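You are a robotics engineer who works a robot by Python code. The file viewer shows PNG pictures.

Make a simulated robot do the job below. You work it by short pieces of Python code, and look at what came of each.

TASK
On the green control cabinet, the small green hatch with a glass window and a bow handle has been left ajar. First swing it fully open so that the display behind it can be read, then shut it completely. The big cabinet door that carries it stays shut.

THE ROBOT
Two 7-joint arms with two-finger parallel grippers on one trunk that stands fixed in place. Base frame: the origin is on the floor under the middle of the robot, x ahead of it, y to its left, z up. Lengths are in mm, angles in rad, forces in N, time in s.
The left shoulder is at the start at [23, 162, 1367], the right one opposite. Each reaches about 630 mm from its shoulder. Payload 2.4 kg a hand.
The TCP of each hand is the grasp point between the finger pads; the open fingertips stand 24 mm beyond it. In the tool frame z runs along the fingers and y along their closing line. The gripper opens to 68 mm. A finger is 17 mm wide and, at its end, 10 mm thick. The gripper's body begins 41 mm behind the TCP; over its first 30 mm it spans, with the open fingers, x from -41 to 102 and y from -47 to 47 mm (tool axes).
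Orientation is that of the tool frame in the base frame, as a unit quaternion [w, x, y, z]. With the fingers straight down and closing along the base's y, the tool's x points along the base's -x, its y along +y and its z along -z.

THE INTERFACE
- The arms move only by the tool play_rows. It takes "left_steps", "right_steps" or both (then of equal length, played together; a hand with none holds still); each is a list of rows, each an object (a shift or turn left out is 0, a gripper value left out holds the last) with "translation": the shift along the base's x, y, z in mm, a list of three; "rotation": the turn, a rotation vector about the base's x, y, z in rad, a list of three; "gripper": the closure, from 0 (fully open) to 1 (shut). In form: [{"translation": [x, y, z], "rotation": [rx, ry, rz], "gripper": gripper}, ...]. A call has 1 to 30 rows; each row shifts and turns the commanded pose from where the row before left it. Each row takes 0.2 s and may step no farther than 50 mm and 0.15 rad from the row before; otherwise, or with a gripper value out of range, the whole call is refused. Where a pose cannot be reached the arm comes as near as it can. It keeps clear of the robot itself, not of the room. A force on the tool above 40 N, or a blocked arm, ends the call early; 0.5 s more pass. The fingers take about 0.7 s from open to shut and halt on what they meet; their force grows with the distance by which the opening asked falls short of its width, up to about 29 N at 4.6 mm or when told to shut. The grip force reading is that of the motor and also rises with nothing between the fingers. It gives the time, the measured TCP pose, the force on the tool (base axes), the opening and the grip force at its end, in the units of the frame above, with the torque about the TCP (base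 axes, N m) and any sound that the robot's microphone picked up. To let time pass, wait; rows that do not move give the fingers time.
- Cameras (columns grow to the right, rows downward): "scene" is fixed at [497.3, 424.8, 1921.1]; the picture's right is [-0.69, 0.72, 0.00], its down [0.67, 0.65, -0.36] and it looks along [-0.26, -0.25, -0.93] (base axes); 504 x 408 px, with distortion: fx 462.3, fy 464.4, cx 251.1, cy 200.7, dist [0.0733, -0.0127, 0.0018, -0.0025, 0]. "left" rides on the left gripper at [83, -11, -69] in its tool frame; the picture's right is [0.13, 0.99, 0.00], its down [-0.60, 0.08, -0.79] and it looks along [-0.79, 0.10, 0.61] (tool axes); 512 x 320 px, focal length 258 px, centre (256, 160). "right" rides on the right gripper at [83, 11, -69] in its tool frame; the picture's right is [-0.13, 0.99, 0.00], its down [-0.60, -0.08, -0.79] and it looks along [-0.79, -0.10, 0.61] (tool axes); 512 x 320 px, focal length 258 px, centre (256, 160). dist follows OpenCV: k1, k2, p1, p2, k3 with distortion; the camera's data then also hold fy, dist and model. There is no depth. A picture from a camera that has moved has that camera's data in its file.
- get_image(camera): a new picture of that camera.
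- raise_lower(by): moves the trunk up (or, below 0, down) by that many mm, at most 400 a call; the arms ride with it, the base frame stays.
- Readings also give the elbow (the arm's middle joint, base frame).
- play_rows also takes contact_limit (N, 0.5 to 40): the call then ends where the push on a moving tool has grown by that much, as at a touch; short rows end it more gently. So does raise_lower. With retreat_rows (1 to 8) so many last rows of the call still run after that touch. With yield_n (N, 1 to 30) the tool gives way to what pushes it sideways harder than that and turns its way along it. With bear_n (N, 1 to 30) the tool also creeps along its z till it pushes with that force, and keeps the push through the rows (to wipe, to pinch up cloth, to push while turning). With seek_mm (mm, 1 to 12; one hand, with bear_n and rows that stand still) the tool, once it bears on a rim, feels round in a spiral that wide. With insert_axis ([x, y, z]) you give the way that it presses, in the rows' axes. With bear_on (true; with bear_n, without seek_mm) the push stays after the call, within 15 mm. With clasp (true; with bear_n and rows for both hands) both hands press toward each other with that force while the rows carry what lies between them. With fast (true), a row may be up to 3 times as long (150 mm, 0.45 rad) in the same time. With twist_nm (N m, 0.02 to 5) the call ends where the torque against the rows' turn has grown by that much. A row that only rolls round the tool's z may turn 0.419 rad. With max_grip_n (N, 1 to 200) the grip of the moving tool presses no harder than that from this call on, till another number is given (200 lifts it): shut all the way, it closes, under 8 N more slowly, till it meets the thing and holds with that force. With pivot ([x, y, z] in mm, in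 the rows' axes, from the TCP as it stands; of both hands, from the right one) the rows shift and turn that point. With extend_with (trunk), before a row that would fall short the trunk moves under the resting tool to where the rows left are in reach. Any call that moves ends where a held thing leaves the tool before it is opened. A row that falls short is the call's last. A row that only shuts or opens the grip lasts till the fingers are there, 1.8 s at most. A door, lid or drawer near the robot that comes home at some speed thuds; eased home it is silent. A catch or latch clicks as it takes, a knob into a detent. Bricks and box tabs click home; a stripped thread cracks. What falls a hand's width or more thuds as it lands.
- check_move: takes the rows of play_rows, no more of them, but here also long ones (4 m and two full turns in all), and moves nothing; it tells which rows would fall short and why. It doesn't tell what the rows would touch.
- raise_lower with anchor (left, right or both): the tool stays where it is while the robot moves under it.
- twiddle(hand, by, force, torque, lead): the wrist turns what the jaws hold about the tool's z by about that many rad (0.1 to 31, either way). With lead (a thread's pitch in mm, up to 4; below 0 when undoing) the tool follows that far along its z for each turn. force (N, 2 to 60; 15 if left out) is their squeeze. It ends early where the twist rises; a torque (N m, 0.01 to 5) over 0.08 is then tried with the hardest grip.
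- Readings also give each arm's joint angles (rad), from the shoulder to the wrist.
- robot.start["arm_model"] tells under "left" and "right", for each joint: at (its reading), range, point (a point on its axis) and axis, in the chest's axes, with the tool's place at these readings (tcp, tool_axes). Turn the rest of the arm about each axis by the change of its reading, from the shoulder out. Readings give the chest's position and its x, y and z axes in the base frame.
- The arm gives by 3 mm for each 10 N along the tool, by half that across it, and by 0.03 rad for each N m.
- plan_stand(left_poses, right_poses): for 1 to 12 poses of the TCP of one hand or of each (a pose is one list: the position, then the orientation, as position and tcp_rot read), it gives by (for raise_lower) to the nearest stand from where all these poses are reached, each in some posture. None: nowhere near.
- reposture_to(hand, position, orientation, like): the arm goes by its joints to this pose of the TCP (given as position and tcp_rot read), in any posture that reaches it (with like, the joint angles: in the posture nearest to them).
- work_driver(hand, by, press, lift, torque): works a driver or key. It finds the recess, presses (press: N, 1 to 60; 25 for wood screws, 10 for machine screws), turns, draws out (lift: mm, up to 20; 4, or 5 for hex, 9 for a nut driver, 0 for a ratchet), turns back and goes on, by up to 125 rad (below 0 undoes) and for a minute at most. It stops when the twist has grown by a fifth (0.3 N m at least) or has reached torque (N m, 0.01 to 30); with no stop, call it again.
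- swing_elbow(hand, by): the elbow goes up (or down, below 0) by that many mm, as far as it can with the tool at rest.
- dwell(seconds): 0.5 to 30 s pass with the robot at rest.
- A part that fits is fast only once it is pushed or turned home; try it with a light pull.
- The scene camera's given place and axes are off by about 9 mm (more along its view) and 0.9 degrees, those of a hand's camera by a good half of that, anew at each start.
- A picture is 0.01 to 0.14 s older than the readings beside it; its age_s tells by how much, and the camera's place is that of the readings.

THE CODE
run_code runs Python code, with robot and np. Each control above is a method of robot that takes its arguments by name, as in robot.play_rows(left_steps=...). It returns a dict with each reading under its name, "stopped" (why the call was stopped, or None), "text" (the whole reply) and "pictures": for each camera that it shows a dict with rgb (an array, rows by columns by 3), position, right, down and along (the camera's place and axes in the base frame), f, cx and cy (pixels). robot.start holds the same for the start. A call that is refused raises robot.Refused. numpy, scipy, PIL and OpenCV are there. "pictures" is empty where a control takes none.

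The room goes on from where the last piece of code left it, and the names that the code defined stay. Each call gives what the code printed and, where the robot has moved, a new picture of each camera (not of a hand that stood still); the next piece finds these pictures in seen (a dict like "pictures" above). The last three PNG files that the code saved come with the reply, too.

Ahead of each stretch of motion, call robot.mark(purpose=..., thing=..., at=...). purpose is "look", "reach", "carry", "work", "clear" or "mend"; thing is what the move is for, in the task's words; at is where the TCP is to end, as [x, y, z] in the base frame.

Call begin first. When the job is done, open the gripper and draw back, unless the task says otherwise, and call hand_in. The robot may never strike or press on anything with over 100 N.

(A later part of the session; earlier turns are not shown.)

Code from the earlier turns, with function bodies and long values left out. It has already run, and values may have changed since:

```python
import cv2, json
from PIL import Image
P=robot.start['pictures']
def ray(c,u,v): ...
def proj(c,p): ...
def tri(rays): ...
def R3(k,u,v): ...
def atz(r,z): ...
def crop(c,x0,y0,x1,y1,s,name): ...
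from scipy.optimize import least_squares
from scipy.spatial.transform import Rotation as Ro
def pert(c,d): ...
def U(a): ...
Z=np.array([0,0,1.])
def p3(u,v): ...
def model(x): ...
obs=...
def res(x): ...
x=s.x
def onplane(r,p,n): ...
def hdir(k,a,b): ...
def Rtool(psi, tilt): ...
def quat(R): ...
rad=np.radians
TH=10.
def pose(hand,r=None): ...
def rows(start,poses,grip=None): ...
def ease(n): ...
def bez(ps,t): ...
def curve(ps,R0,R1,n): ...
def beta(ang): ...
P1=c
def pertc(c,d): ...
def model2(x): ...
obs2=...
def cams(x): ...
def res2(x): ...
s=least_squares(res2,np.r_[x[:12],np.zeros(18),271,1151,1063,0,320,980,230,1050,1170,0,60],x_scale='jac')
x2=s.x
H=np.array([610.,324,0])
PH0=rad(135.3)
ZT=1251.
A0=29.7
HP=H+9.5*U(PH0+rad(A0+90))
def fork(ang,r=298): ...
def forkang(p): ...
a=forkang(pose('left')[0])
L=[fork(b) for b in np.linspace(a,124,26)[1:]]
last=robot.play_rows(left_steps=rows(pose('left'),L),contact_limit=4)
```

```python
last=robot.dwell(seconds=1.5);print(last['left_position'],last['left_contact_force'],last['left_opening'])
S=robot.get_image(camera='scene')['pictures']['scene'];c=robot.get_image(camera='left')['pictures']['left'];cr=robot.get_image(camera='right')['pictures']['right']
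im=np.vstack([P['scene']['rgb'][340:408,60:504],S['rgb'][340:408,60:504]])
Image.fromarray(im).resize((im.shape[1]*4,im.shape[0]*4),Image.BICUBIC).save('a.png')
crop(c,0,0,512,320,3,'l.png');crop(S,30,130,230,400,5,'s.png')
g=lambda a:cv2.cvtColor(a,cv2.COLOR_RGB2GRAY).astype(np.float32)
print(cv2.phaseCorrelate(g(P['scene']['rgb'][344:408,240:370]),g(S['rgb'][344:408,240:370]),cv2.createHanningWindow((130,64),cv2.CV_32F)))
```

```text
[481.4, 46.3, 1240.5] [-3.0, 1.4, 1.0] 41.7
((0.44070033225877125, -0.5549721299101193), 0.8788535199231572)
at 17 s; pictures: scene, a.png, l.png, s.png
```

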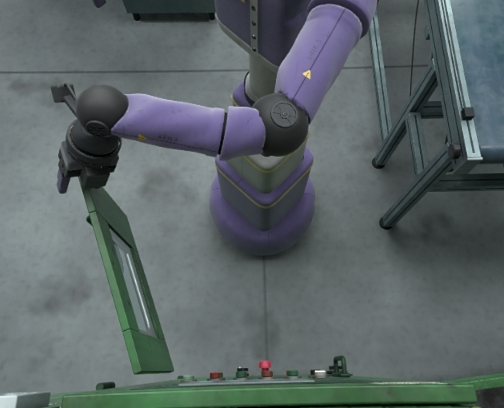

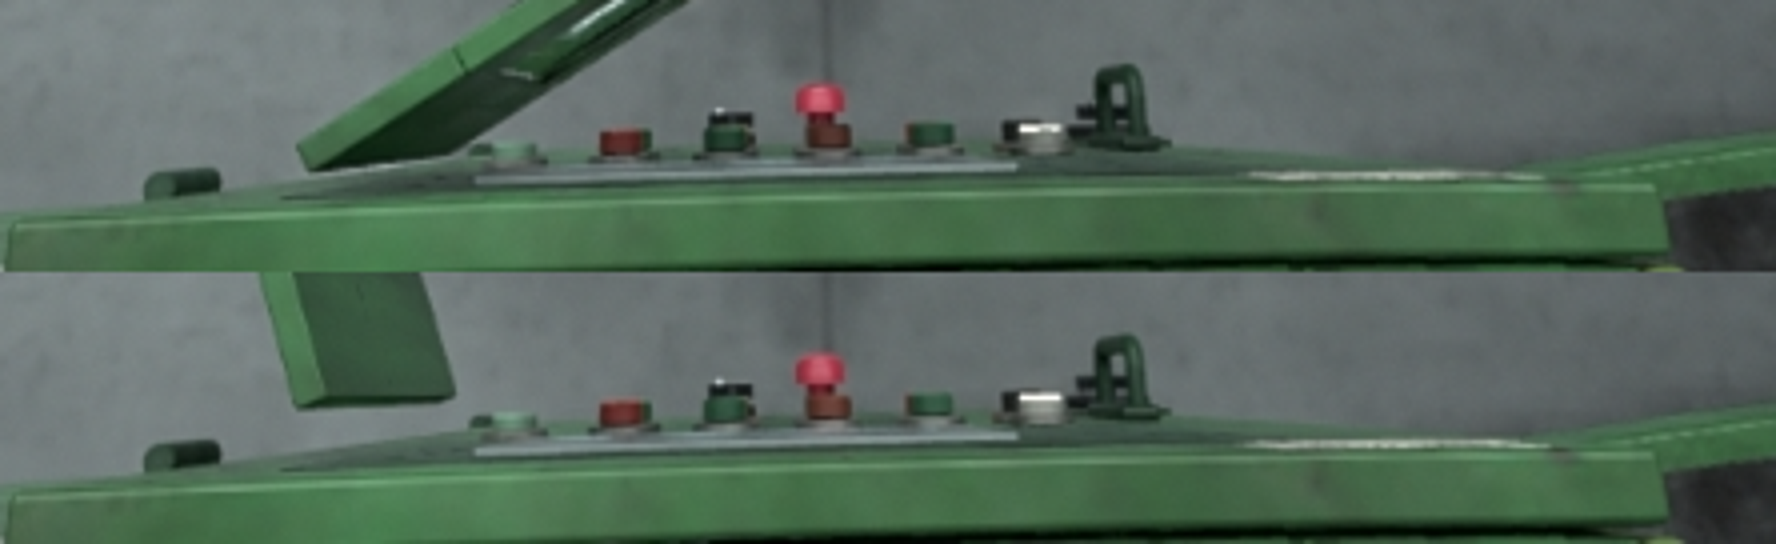

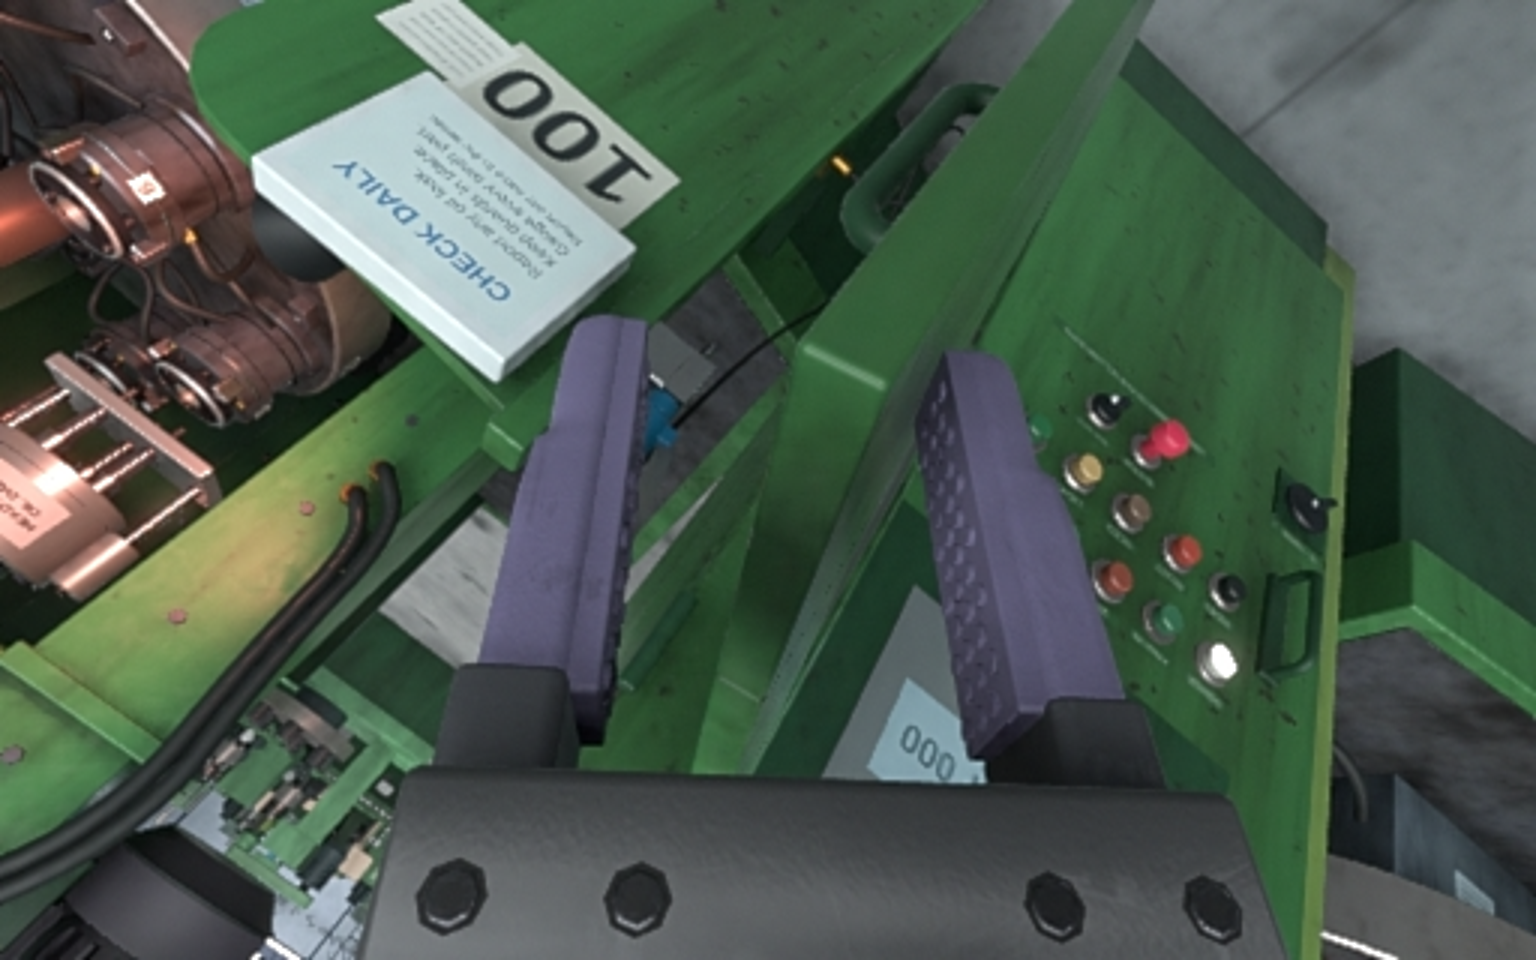

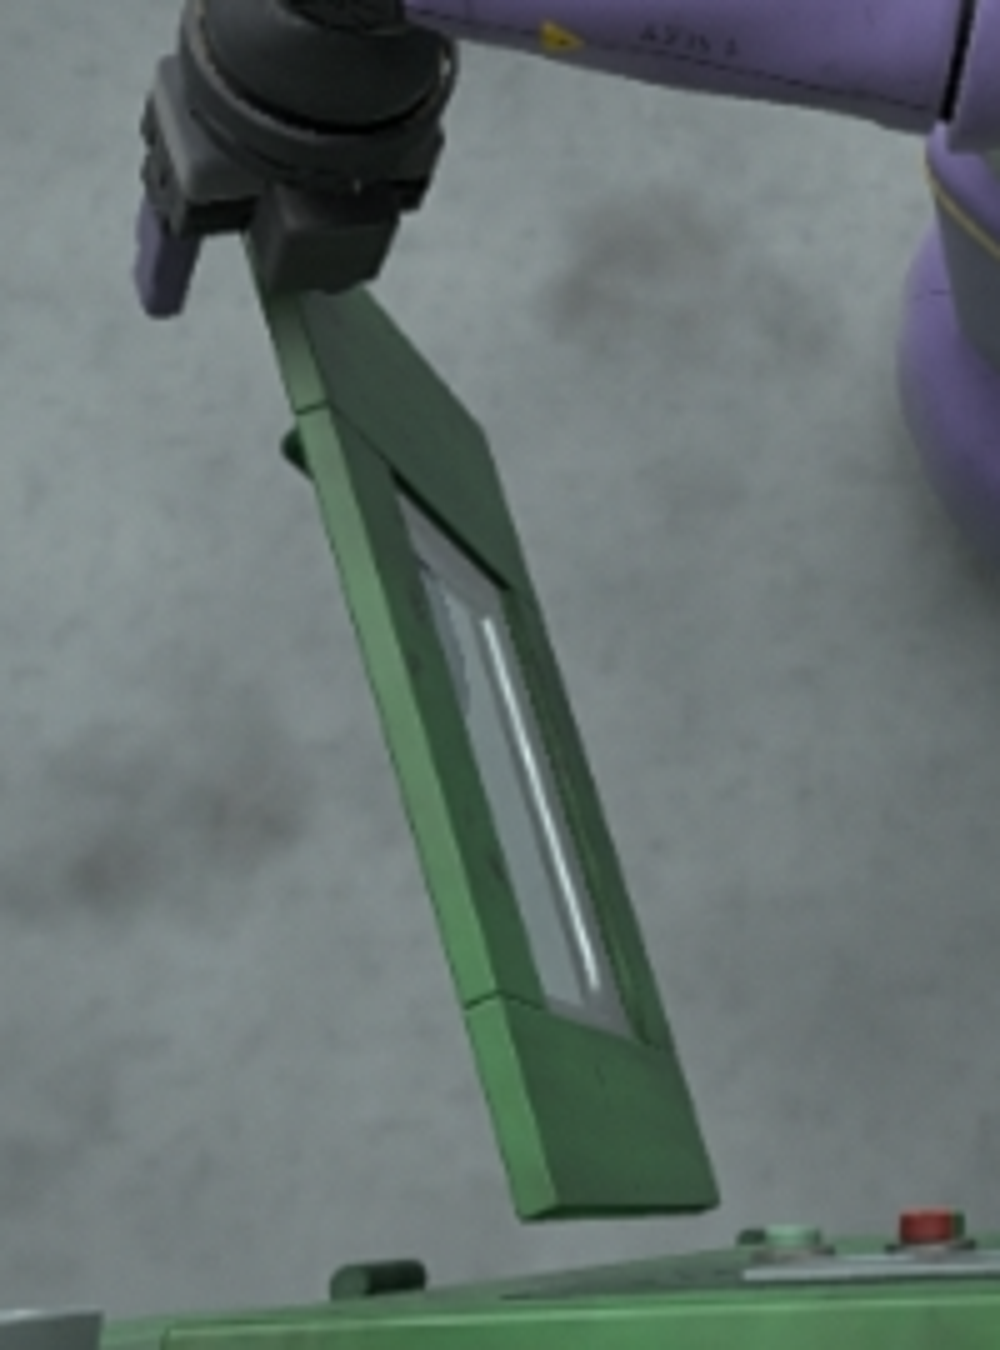

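```python
def shift(a,b,box):
    x0,y0,x1,y1=box;A=g(a['rgb'][y0:y1,x0:x1]);B=g(b['rgb'][y0:y1,x0:x1])
    try: return cv2.findTransformECC(A,B,np.eye(2,3,dtype=np.float32),cv2.MOTION_TRANSLATION,(3,200,1e-6),None,3)[1][:,2]
    except Exception as ex: return None
boxes=dict(table=(420,165,504,230),base=(215,190,300,262),leftmachine=(0,380,58,408),neighbour=(480,365,504,408),buttons=(200,350,360,384),doorcorner=(440,384,480,408),doorhinge=(70,378,125,408))
for k,b in boxes.items():print(k,shift(P['scene'],S,b))
im=np.vstack([P['scene']['rgb'][365:408,370:504],S['rgb'][365:408,370:504]])
Image.fromarray(im).resize((im.shape[1]*10,im.shape[0]*10),Image.BICUBIC).save('a.png')
cs=cams(x2)['scene']
def p5(u,v):return (30+(u+.5)/5-.5,130+(v+.5)/5-.5)
a1=atz(ray(cs,*p5(520,1219)),1251);a2=atz(ray(cs,*p5(293,412)),1251);print(a1,a2,np.degrees(np.arctan2(*(a2-a1)[[1,0]])-PH0)%360)
cl=pertc(c,x2[18:24]);print(atz(ray(cl,*p3(798,345)),1251),atz(ray(cl,*p3(886,387)),1251))
```

```text
table [-0.048 -0.017]
base [-0.161 -0.191]
leftmachine [-0.181 -0.195]
neighbour [-0.032  0.054]
buttons [-0.086 -0.552]
doorcorner [-0.317 -0.729]
doorhinge [-0.025 -0.063]
[ 606.006  311.997 1251.   ] [ 507.217   97.106 1251.   ] 110.0109897966203
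[ 468.891   18.046 1251.   ] [ 460.273   21.908 1251.   ]
at 17 s; pictures: a.png
```

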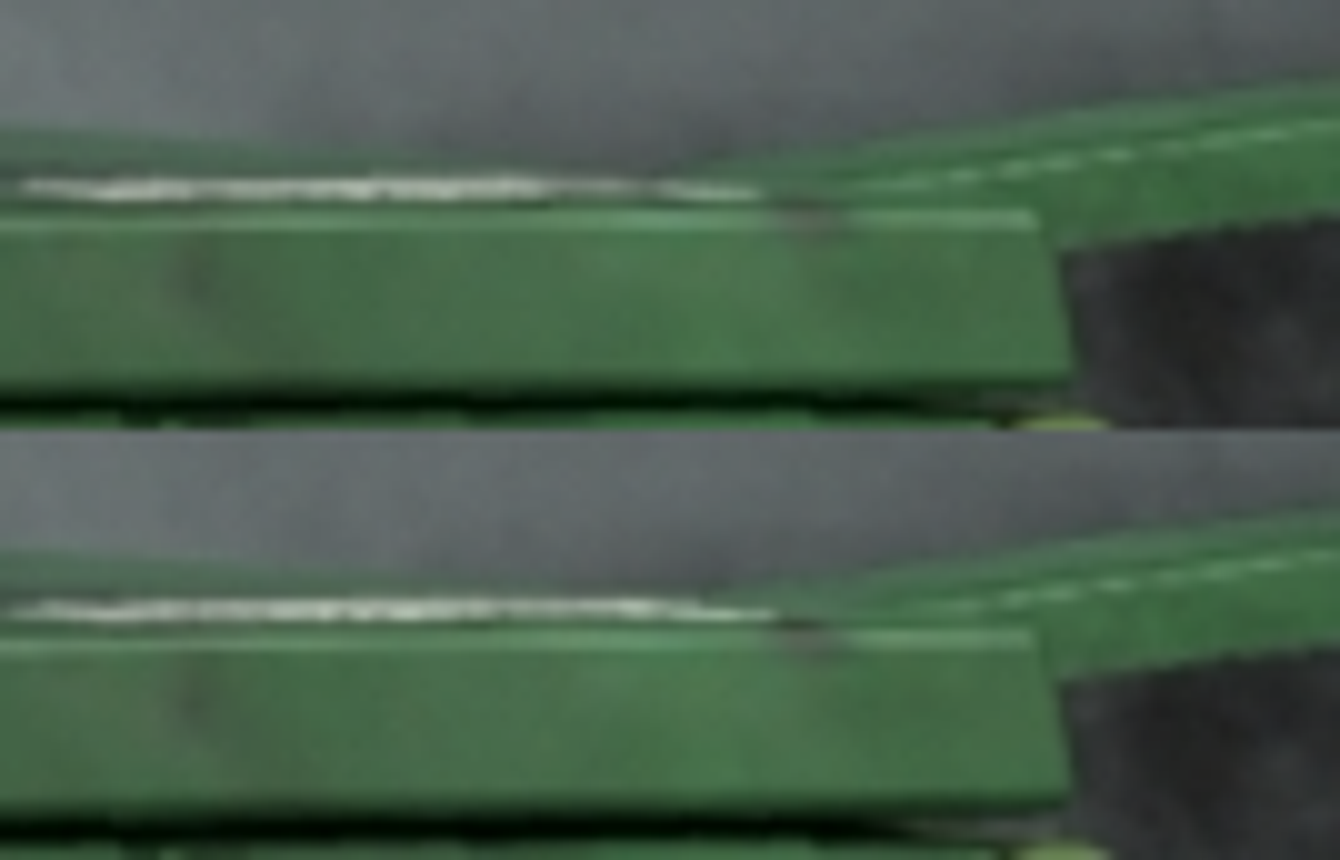

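```python
from scipy.interpolate import PchipInterpolator
HP=np.array([606.5,314.,0])
gam=PchipInterpolator([-10,7,20,60,95,116],[90,90,79,30,-12,-29])
def shut(ang,r=297,d=22.5):
    ph=PH0+rad(ang);e=U(ph);n=U(ph+np.pi/2);ga=rad(float(gam(ang)))
    R=Ro.from_rotvec(-e*ga).as_matrix()@Rtool(ph-np.pi,0)
    off=2*np.log1p(np.exp(d*np.tan(-min(ga,1.3))/2))
    tip=HP+r*e+off*n+(ZT-d)*Z
    return tip-24*R[:,2]+20.4*R[:,1],R
pl,Rl=pose('left')
aa=np.arange(105,118,.1);a=aa[np.argmin([np.linalg.norm(shut(b)[0]-pl) for b in aa])];print(a,shut(a)[0]-pl,Ro.from_matrix(shut(a)[1]@Rl.T).as_rotvec())
w=np.minimum(np.minimum(np.arange(1,31)/3.5,np.arange(30,0,-1)/8+.12),1);angs=a+(6-a)*np.cumsum(w)/w.sum()
L=[shut(b) for b in angs];rw=rows((pl,Rl),L)
print(angs);print(max(np.linalg.norm(r['rotation']) for r in rw),max(np.linalg.norm(r['translation']) for r in rw))
print(robot.check_move(left_steps=rw)['text'])
print(robot.check_move(left_steps=rows((pl,Rl),L[1::2]+[shut(2),shut(-2)]))['text']);print(shut(0))
am=robot.start['arm_model']['left']
def fk(q):
    R=np.eye(3);t=np.zeros(3);pts=[]
    for i in range(7):
        p=np.array(am['point'][i]);ax=np.array(am['axis'][i]);pts.append(R@p+t)
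        Ri=Ro.from_rotvec(ax/np.linalg.norm(ax)*(q[i]-am['at'][i])).as_matrix();t=t+R@(p-Ri@p);R=R@Ri
    Cx=np.array(last['chest axes']).T;c0=np.array(last['chest position'])
    return Cx@(R@am['tcp']+t)+c0,Cx@R@np.array(am['tool_axes']).T,[Cx@p+c0 for p in pts]
q=np.array(last['left_joint angles']);lo,hi=np.array(am['range']).T
for i,(p,R) in enumerate(L+[shut(0)]):
    q0=q.copy()
    def f(q):a_,b_,_=fk(q);return np.r_[a_-p,200*Ro.from_matrix(b_@R.T).as_rotvec(),3*(q-q0)]
    q=least_squares(f,q0,bounds=(lo,hi)).x
    if i%3==0:print(q,fk(q)[2][3])
```

```text
112.99999999999955 [-1.083 -1.739  0.15 ] [0.011 0.025 0.03 ]
[111.827 109.48  105.96  101.853  97.746  93.639  89.533  85.426  81.319
  77.212  73.105  68.998  64.892  60.785  56.678  52.571  48.464  44.358
  40.251  36.144  32.037  27.93   23.824  19.737  16.164  13.105  10.559
   8.526   7.006   6.   ]
0.11806528664211348 21.949124465269822
every row is in reach
every row is in reach
(array([ 378.511,  505.849, 1248.9  ]), array([[-0.711,  0.   ,  0.703],
       [ 0.703,  0.   ,  0.711],
       [-0.   ,  1.   , -0.   ]]))
[ 1.492  0.409 -1.317  1.329  1.22  -1.356  2.071] [ 251.178  229.324 1352.5  ]
[ 1.5    0.559 -1.297  1.523  1.374 -1.496  1.934] [ 238.041  262.783 1356.026]
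[ 1.532  0.694 -1.301  1.649  1.532 -1.697  1.727] [ 222.154  290.904 1363.744]
[ 1.583  0.774 -1.356  1.707  1.59  -1.924  1.5  ] [ 210.926  306.293 1372.578]
[ 1.774  0.848 -1.646  1.79   1.585 -2.007  1.263] [ 196.988  319.44  1398.858]
[ 1.975  0.915 -1.98   1.928  1.43  -2.007  1.039] [ 178.38   332.242 1420.557]
[ 2.071  1.015 -2.227  2.073  1.069 -2.004  0.841] [ 156.621  349.504 1420.526]
[ 2.138  1.167 -2.485  2.136  0.56  -1.903  0.652] [ 125.357  370.953 1407.036]
[ 2.09   1.366 -2.566  2.033  0.039 -1.649  0.507] [  87.356  388.666 1378.584]
[ 2.024  1.427 -2.566  1.868 -0.208 -1.407  0.561] [  75.05   392.079 1368.206]
[ 2.017  1.434 -2.566  1.636 -0.335 -1.063  0.664] [  73.526  392.421 1367.12 ]
at 17 s; pictures: scene
```

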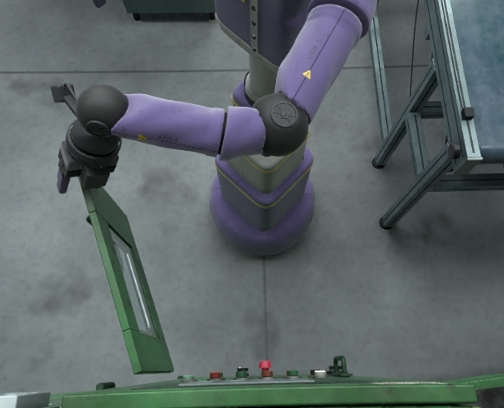

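```python
def shut(ang,r=296,d=23):
    ph=PH0+rad(ang);e=U(ph);n=U(ph+np.pi/2);ga=rad(float(gam(ang)));al=rad(float(lag(ang)))
    R=Ro.from_rotvec(-al*Z).as_matrix()@Ro.from_rotvec(-e*ga).as_matrix()@Rtool(ph-np.pi,0)
    off=2*np.log1p(np.exp(d*np.tan(-min(ga,1.3))/2))+7*np.sin(al)
    tip=HP+r*e+off*n+(ZT-d)*Z
    return tip-24*R[:,2]+20.4*R[:,1],R
def ikpath(L,show=3):
    q=np.array(last['left_joint angles']);Q=[]
    for p,R in L:
        q0=q.copy()
        def f(q):a_,b_,_=fk(q);return np.r_[a_-p,200*Ro.from_matrix(b_@R.T).as_rotvec(),3*(q-q0)]
        q=least_squares(f,q0,bounds=(lo,hi)).x;Q.append(q)
    return np.array(Q)
for gv,lv in[([90,90,72,8,-18,-29],[12,14,20,16,4,1]),([90,90,76,18,-16,-29],[15,17,24,22,5,1]),([90,90,74,12,-17,-29],[15,17,24,20,5,1])]:
    gam=PchipInterpolator([-10,6,20,60,95,116],gv);lag=PchipInterpolator([-10,6,25,60,95,116],lv)
    L=[shut(b) for b in angs];rw=rows((pl,Rl),L);Q=ikpath(L+[shut(0)])
    print(max(np.linalg.norm(r['rotation']) for r in rw),np.minimum(Q-lo,hi-Q).min(0),np.abs(np.diff(Q[:-1],axis=0)).max(0))
print(Q[::3]);print(robot.check_move(left_steps=rw)['text'])
n0=U(PH0+np.pi/2)
body=np.array([[x_,y_,z_] for x_ in(-41,110) for y_ in(-47,47) for z_ in(-41,-71)]);tips=np.array([[x_,30,24] for x_ in(-8.5,8.5)])
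for b in(40,30,20,12,6,0):
    p,R=shut(b);print(b,'clear of big door: body',round(((p+body@R.T-HP)@n0).min()+14),'upper tip',round(((p+tips@R.T-HP)@n0).min()+14),(p+tips@R.T)[0,2].round())
```

```text
0.15189814490907672 [1.394 0.825 0.775 0.234 1.244 0.07  0.957] [0.047 0.08  0.049 0.084 0.189 0.157 0.126]
0.1369903910784625 [1.346 0.822 0.686 0.163 1.271 0.021 0.962] [0.044 0.093 0.044 0.089 0.184 0.172 0.126]
0.14751809218307446 [1.376 0.823 0.73  0.192 1.256 0.062 0.963] [0.047 0.09  0.051 0.088 0.189 0.17  0.126]
[[ 1.485  0.422 -1.313  1.335  1.221 -1.335  2.039]
 [ 1.478  0.596 -1.287  1.554  1.368 -1.434  1.871]
 [ 1.489  0.769 -1.27   1.704  1.531 -1.578  1.583]
 [ 1.518  0.907 -1.282  1.78   1.607 -1.743  1.215]
 [ 1.557  1.031 -1.321  1.868  1.543 -1.881  0.846]
 [ 1.588  1.171 -1.383  2.012  1.329 -1.945  0.526]
 [ 1.571  1.364 -1.479  2.223  0.919 -1.867  0.25 ]
 [ 1.454  1.625 -1.607  2.321  0.369 -1.505  0.11 ]
 [ 1.356  1.729 -1.753  2.131 -0.167 -1.102  0.317]
 [ 1.323  1.673 -1.831  1.891 -0.508 -0.972  0.608]
 [ 1.331  1.603 -1.83   1.584 -0.738 -0.695  0.874]]
every row is in reach
40 clear of big door: body 188 upper tip 168 1262.0
30 clear of big door: body 181 upper tip 138 1271.0
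20 clear of big door: body 156 upper tip 103 1276.0
12 clear of big door: body 123 upper tip 73 1278.0
6 clear of big door: body 90 upper tip 45 1278.0
0 clear of big door: body 48 upper tip 14 1278.0
at 17 s; pictures: scene
```

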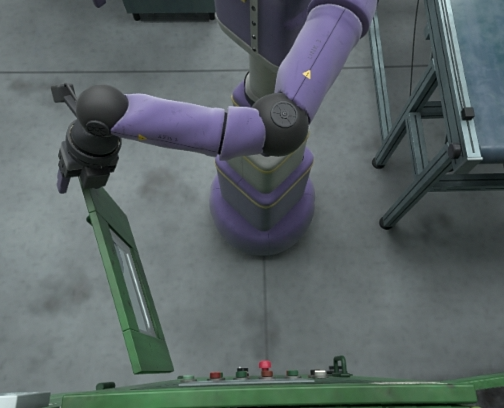

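```python
robot.mark(purpose='work',thing='small green hatch',at=[float(a) for a in shut(0)[0]])
last=robot.play_rows(left_steps=rw)
print(L[-1][0],quat(L[-1][1]));print(last['text'])
S=robot.get_image(camera='scene')['pictures']['scene'];c=robot.get_image(camera='left')['pictures']['left']
crop(c,0,0,512,320,3,'l.png');crop(S,110,260,430,408,5,'s.png')
for k,b in boxes.items():print(k,shift(P['scene'],S,b))
```

```text
[ 354.387  483.95  1248.4  ] [0.33033087619174684, 0.3303308761917468, 0.6252051761097256, 0.6252051761097254]
time_s: 24.1
left_position: [354.4, 484.5, 1249.1]
left_tcp_rot: [0.327, 0.332, 0.627, 0.625]
left_contact_force: [0.0, -0.1, 0.5]
left_moment: [-0.01, -0.01, 0.0]
left_opening: 41.1
left_grip_force: 0.1
left_joint angles: [1.33, 1.681, -1.826, 1.861, -0.55, -0.918, 0.634]
left_elbow: [24.2, 405.2, 1360.9]
right_position: [278.5, -151.2, 1343.9]
right_tcp_rot: [-0.002, 0.0, 1.0, -0.001]
right_contact_force: [-0.5, 0.3, -0.1]
right_moment: [0.01, -0.02, 0.0]
right_opening: 68.1
right_grip_force: 0.0
right_joint angles: [2.025, 0.923, -1.473, 2.023, -1.124, 1.847, -1.967]
right_elbow: [172.9, -335.8, 1434.5]
left joints allow a turn about the tool's z of: [3.665, -2.443]
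trunk travel left (down, up): [-579.0, 271.0]
chest position: [7.5, 1.0, 1365.3]
chest axes: [[0.9999, 0.0, -0.0171], [0.0, 1.0, -0.0013], [0.0171, 0.0013, 0.9999]]
table [12.994 -0.208]
base [-0.097 -0.139]
leftmachine [-0.01   0.033]
neighbour [-0.017  0.04 ]
buttons [0.007 0.12 ]
doorcorner [-0.006  0.029]
doorhinge [0.016 0.001]
at 24 s; pictures: scene, left, l.png, s.png
```

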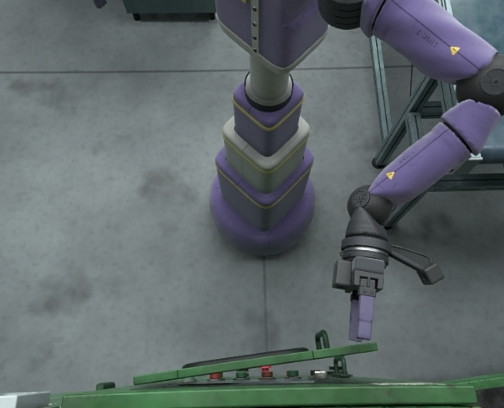

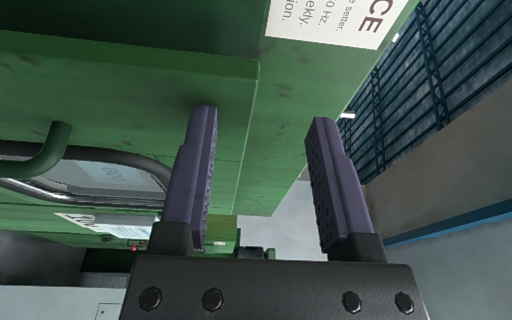

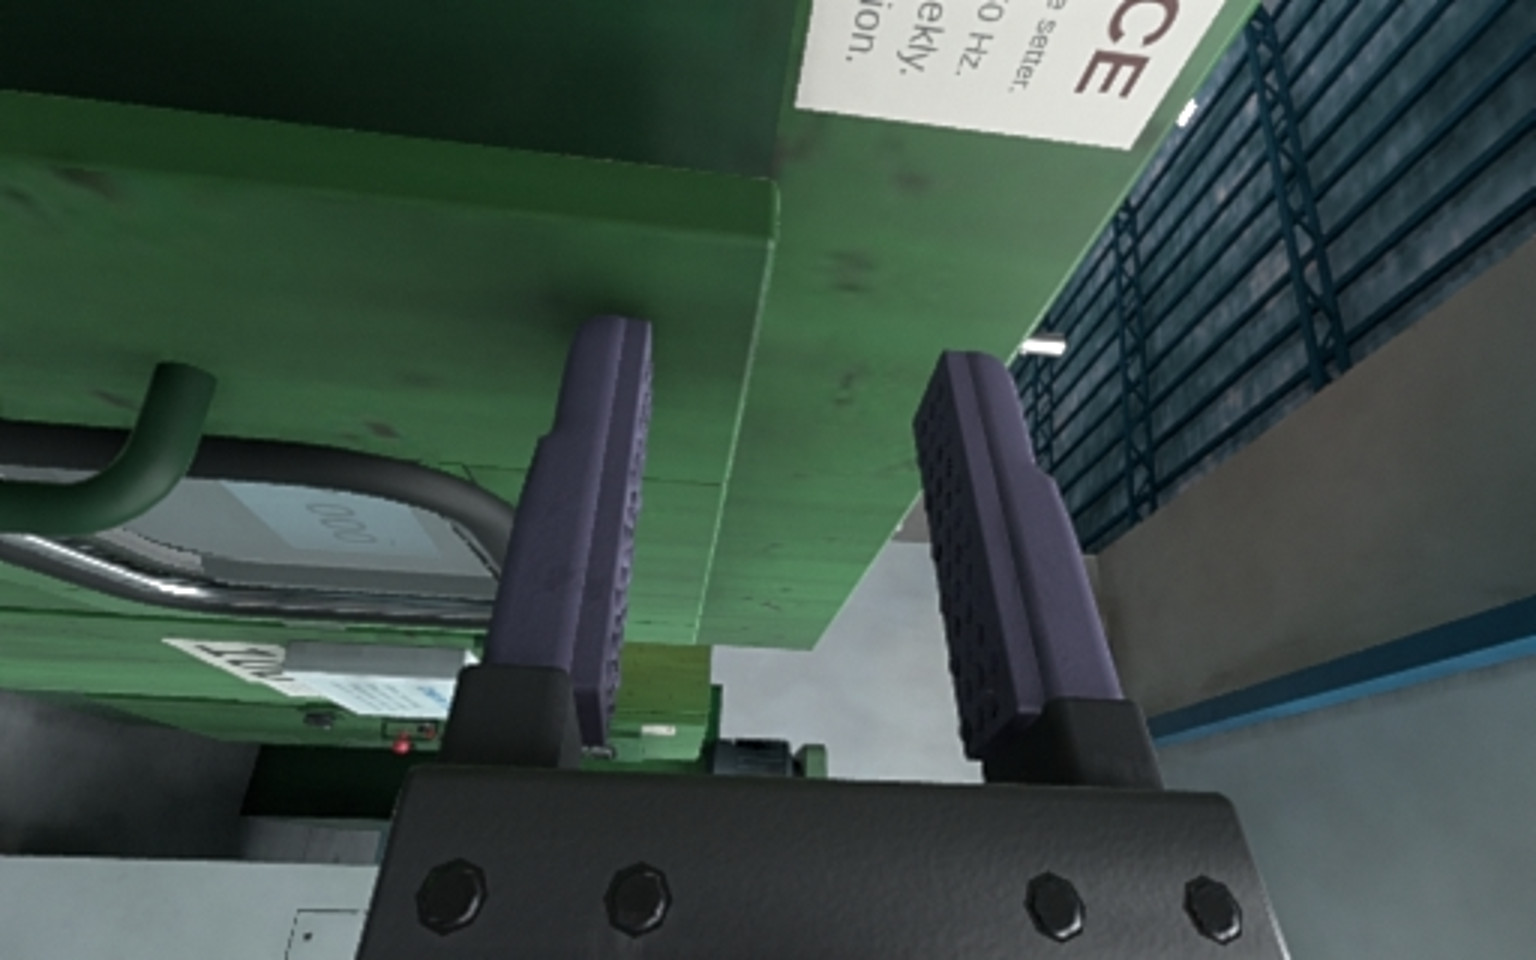

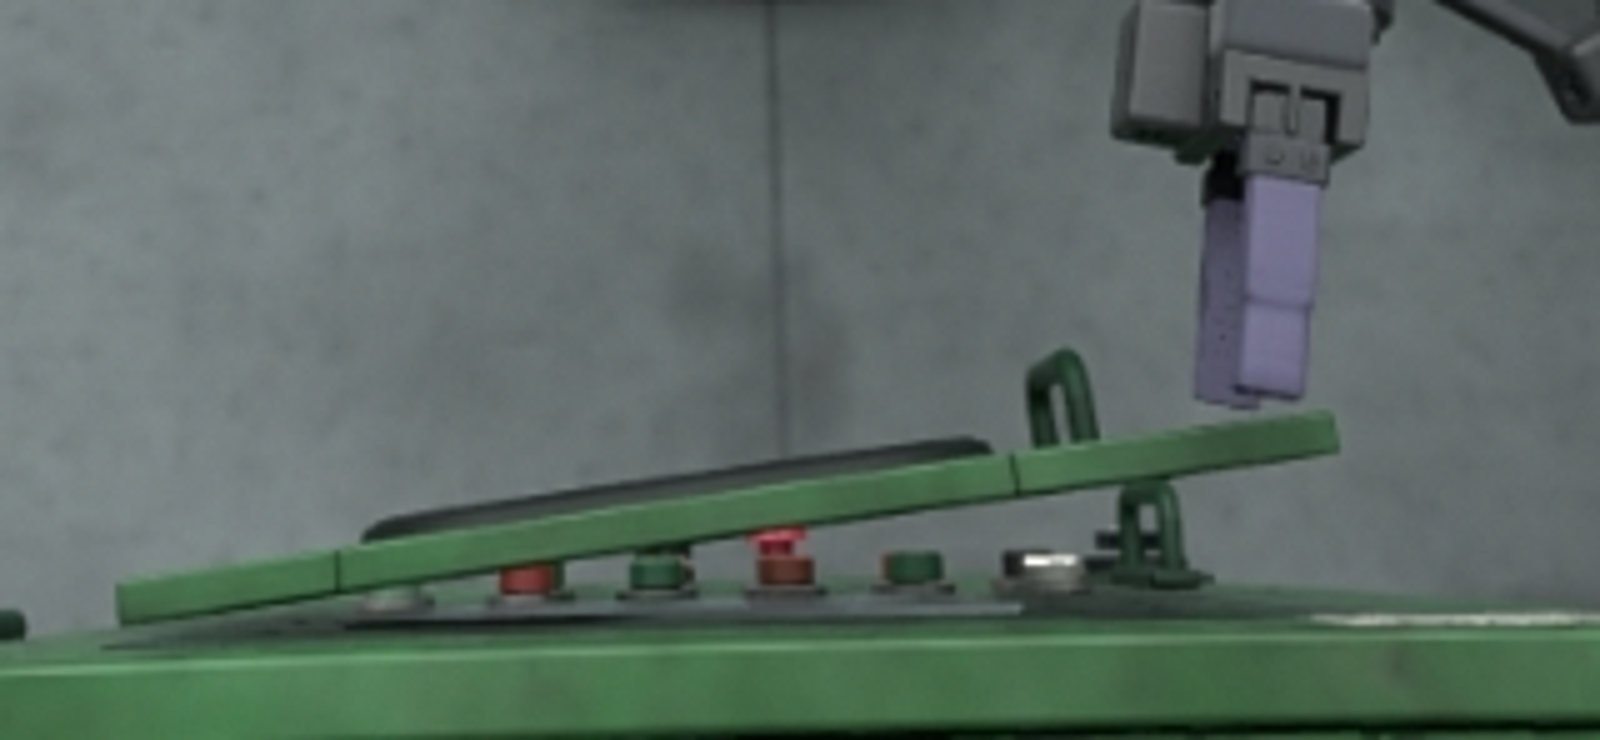

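```python
L=[shut(b) for b in np.linspace(6,-2,11)[1:]]
robot.mark(purpose='work',thing='small green hatch',at=[float(a) for a in shut(0)[0]])
last=robot.play_rows(left_steps=rows(pose('left'),L),contact_limit=5)
print(shut(0)[0]);print(last['text'])
S=robot.get_image(camera='scene')['pictures']['scene'];c=robot.get_image(camera='left')['pictures']['left'];Spress=S
crop(c,0,0,512,320,3,'l.png');crop(S,110,300,430,408,5,'s.png')
```

```text
[ 373.829  509.076 1248.4  ]
time_s: 26.8
left_position: [377.9, 512.3, 1248.8]
left_tcp_rot: [0.363, 0.364, 0.608, 0.605]
left_contact_force: [-3.1, -2.4, -0.6]
left_moment: [-0.05, 0.11, 0.0]
left_opening: 41.0
left_grip_force: 0.5
left_joint angles: [1.326, 1.614, -1.815, 1.593, -0.759, -0.67, 0.885]
left_elbow: [38.4, 402.7, 1355.8]
right_position: [278.3, -152.8, 1342.4]
right_tcp_rot: [-0.002, 0.0, 1.0, -0.001]
right_contact_force: [-0.8, 0.5, -0.3]
right_moment: [0.02, 0.0, -0.01]
right_opening: 68.1
right_grip_force: 0.0
right_joint angles: [2.021, 0.92, -1.475, 2.016, -1.127, 1.845, -1.97]
right_elbow: [174.4, -338.6, 1436.6]
left joints allow a turn about the tool's z of: [3.84, -2.094]
trunk travel left (down, up): [-578.0, 271.0]
chest position: [5.2, -0.2, 1365.7]
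chest axes: [[0.9999, 0.0001, -0.0157], [-0.0001, 1.0, -0.0004], [0.0157, 0.0004, 0.9999]]
heard: click
stopped in row 10 (left hand): the force on the tool changed by as much as was asked; the commanded pose now lies on the row's line, as far along as the tool got
at 27 s; pictures: scene, left, l.png, s.png
```

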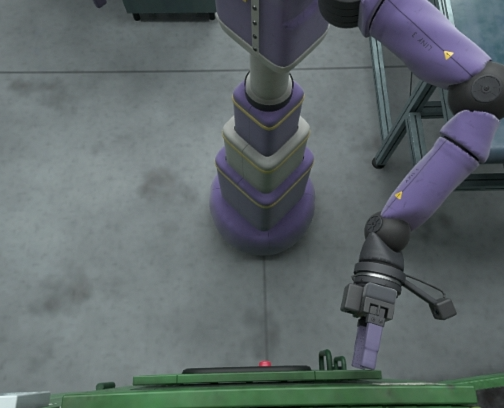

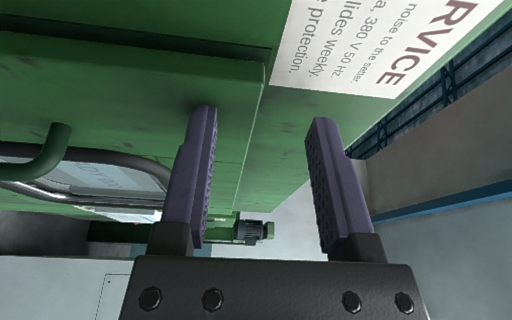

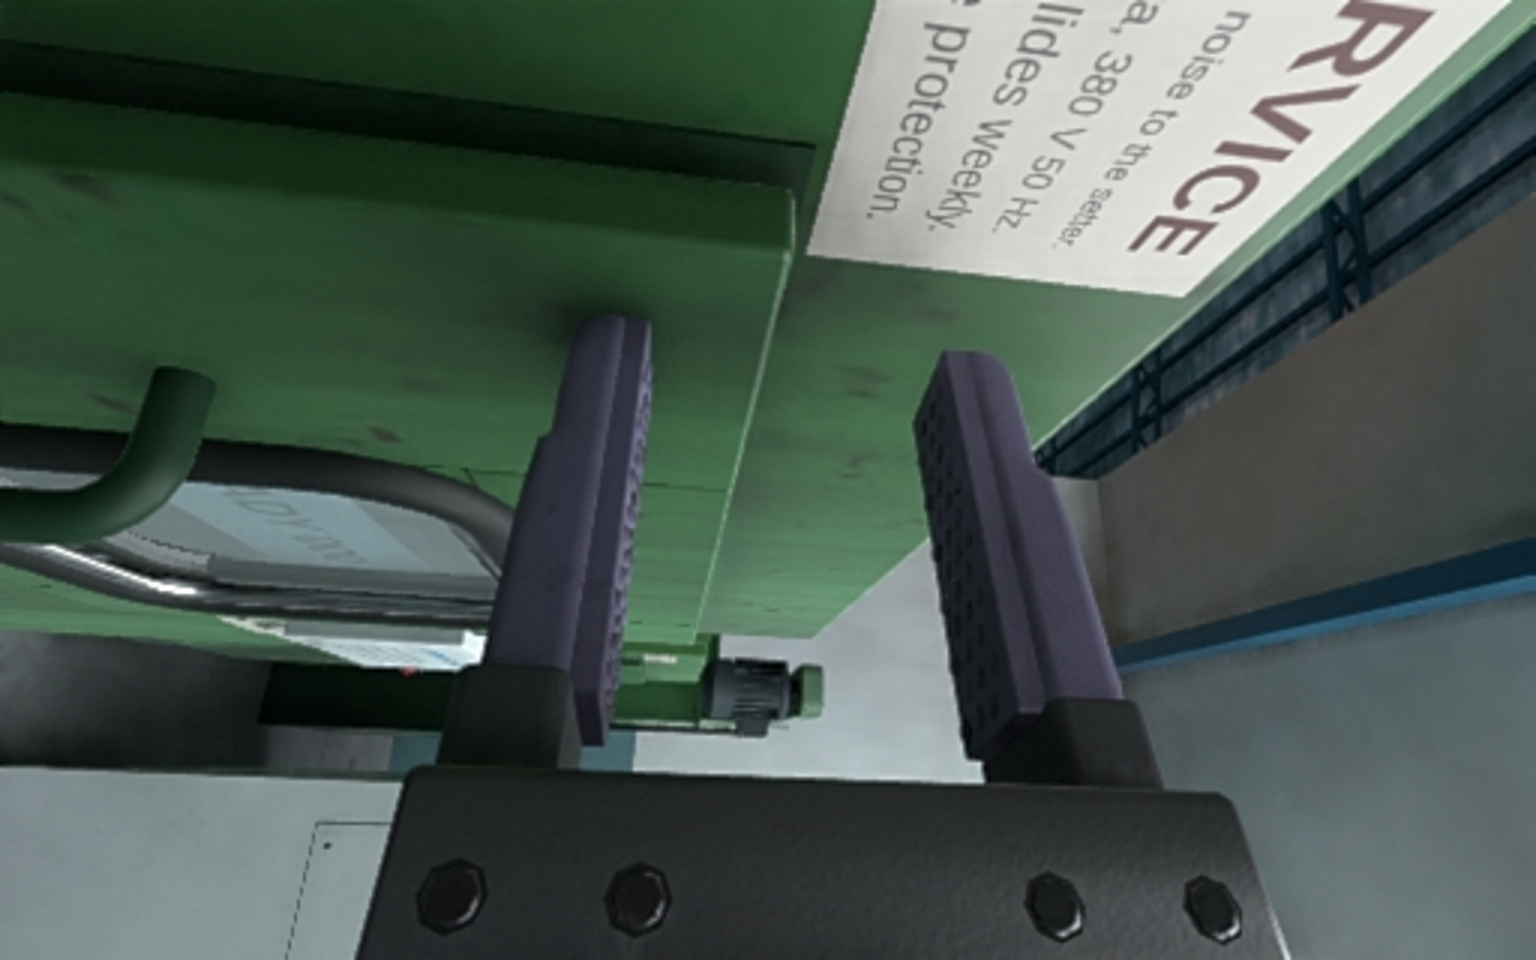

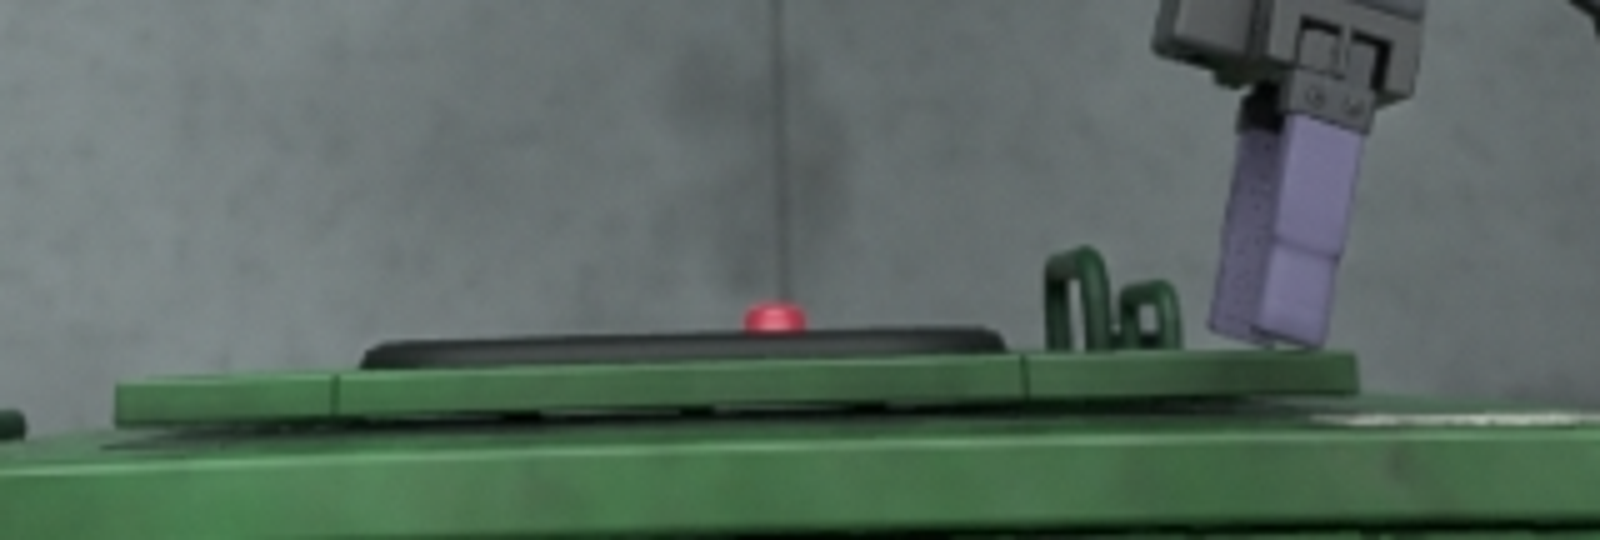

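```python
pl,Rl=pose('left');pe=pl+130*n0
robot.mark(purpose='clear',thing='small green hatch',at=[float(a) for a in pe])
last=robot.play_rows(left_steps=rows((pl,Rl),curve([pl,pe],Rl,Rl,6),[.4,.3,.15,0,0,0]))
print(last['text'])
S=robot.get_image(camera='scene')['pictures']['scene'];c=robot.get_image(camera='left')['pictures']['left']
crop(c,0,0,512,320,3,'l.png');crop(S,110,300,430,408,5,'s.png')
print('hatch vs pressed',shift(Spress,S,(280,346,346,383)))
for k in('doorcorner','doorhinge'):print(k,shift(P['scene'],S,boxes[k]))
```

```text
time_s: 28.5
left_position: [288.1, 421.7, 1249.9]
left_tcp_rot: [0.363, 0.363, 0.606, 0.607]
left_contact_force: [-0.3, -0.3, 0.5]
left_moment: [-0.01, 0.02, 0.01]
left_opening: 67.8
left_grip_force: 0.1
left_joint angles: [1.218, 1.925, -1.894, 2.271, -0.763, -1.051, 0.691]
left_elbow: [-34.4, 395.7, 1380.3]
right_position: [279.1, -150.2, 1342.0]
right_tcp_rot: [-0.002, 0.0, 1.0, -0.001]
right_contact_force: [-0.2, 1.5, 0.4]
right_moment: [-0.02, 0.01, 0.07]
right_opening: 68.1
right_grip_force: 0.0
right_joint angles: [2.023, 0.92, -1.473, 2.018, -1.126, 1.847, -1.969]
right_elbow: [171.6, -334.0, 1436.4]
left joints allow a turn about the tool's z of: [3.84, -3.665]
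trunk travel left (down, up): [-578.0, 271.0]
chest position: [7.0, 0.9, 1364.6]
chest axes: [[0.9999, 0.0, -0.0166], [0.0, 1.0, -0.0011], [0.0166, 0.0011, 0.9999]]
hatch vs pressed [-0.01 -0.01]
doorcorner [0.046 0.034]
doorhinge [ 0.044 -0.024]
at 29 s; pictures: scene, left, l.png, s.png
```

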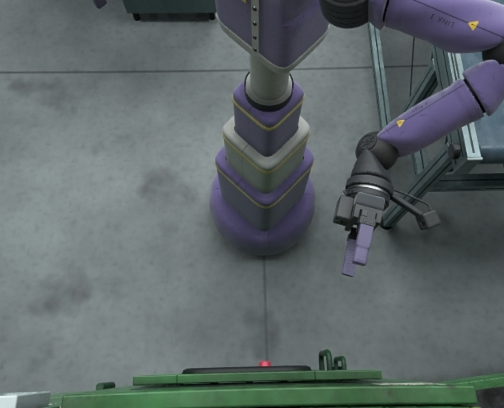

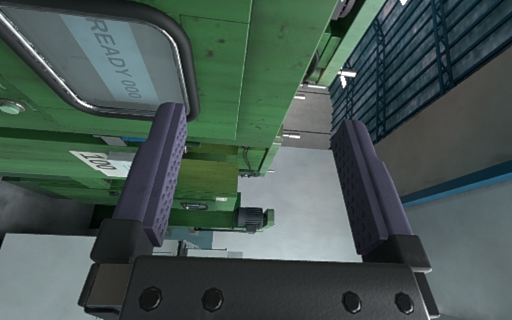

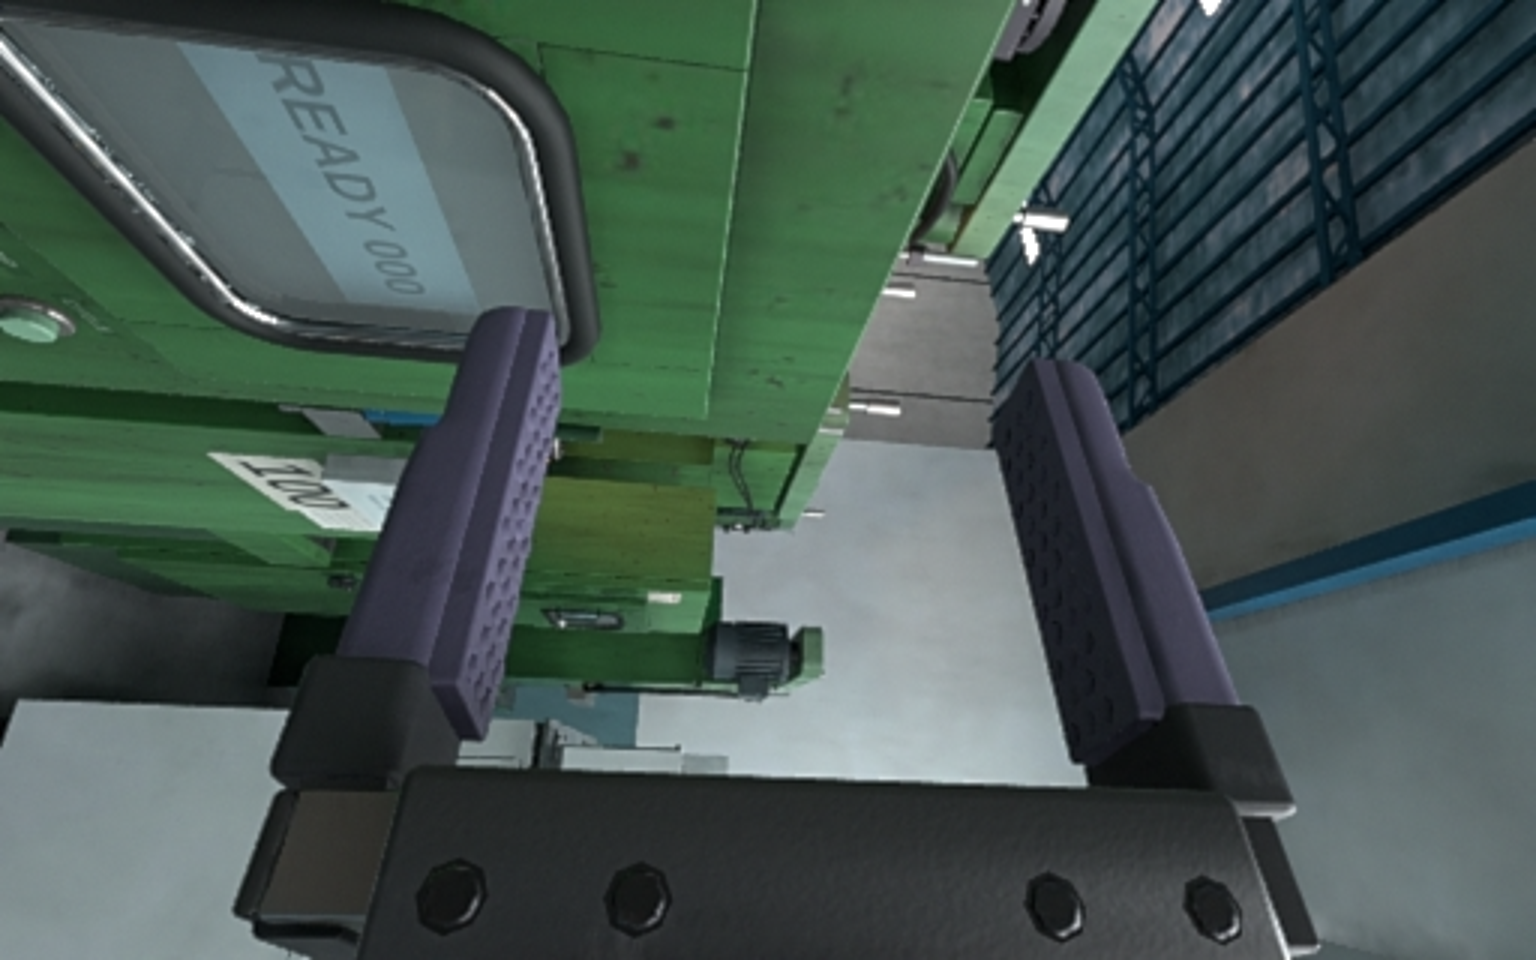

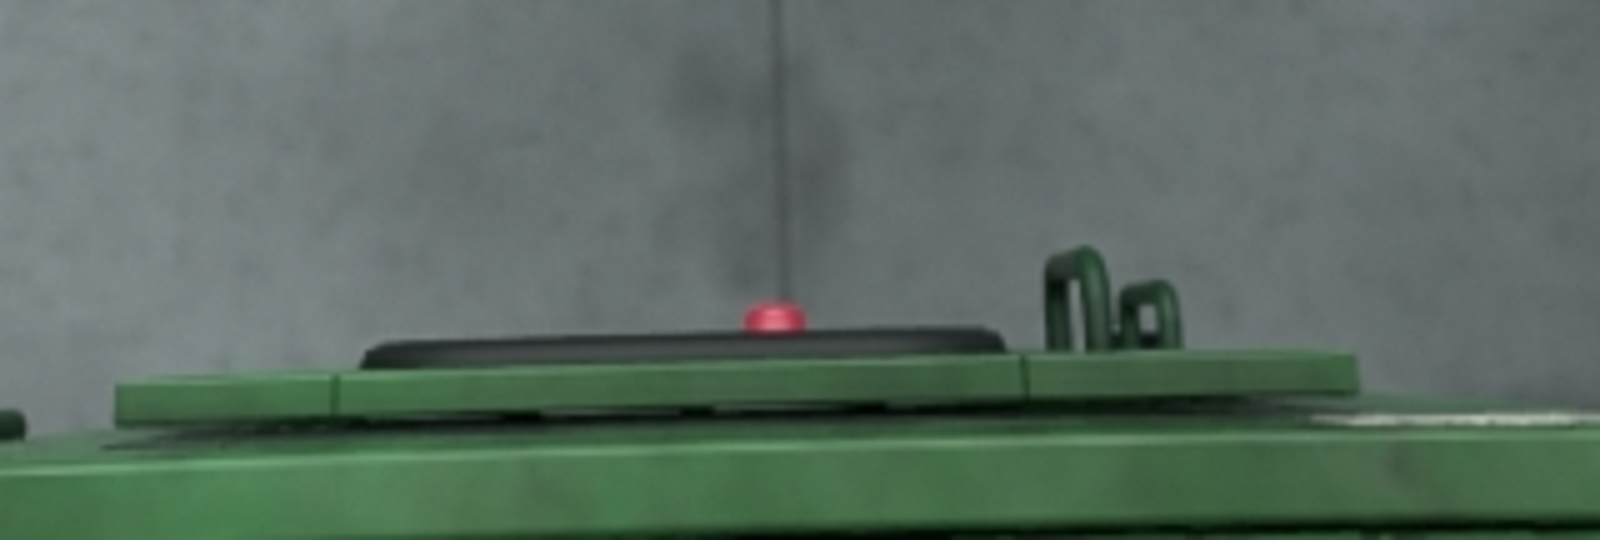

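Request:
hand_in()

```text
Handed in.
```

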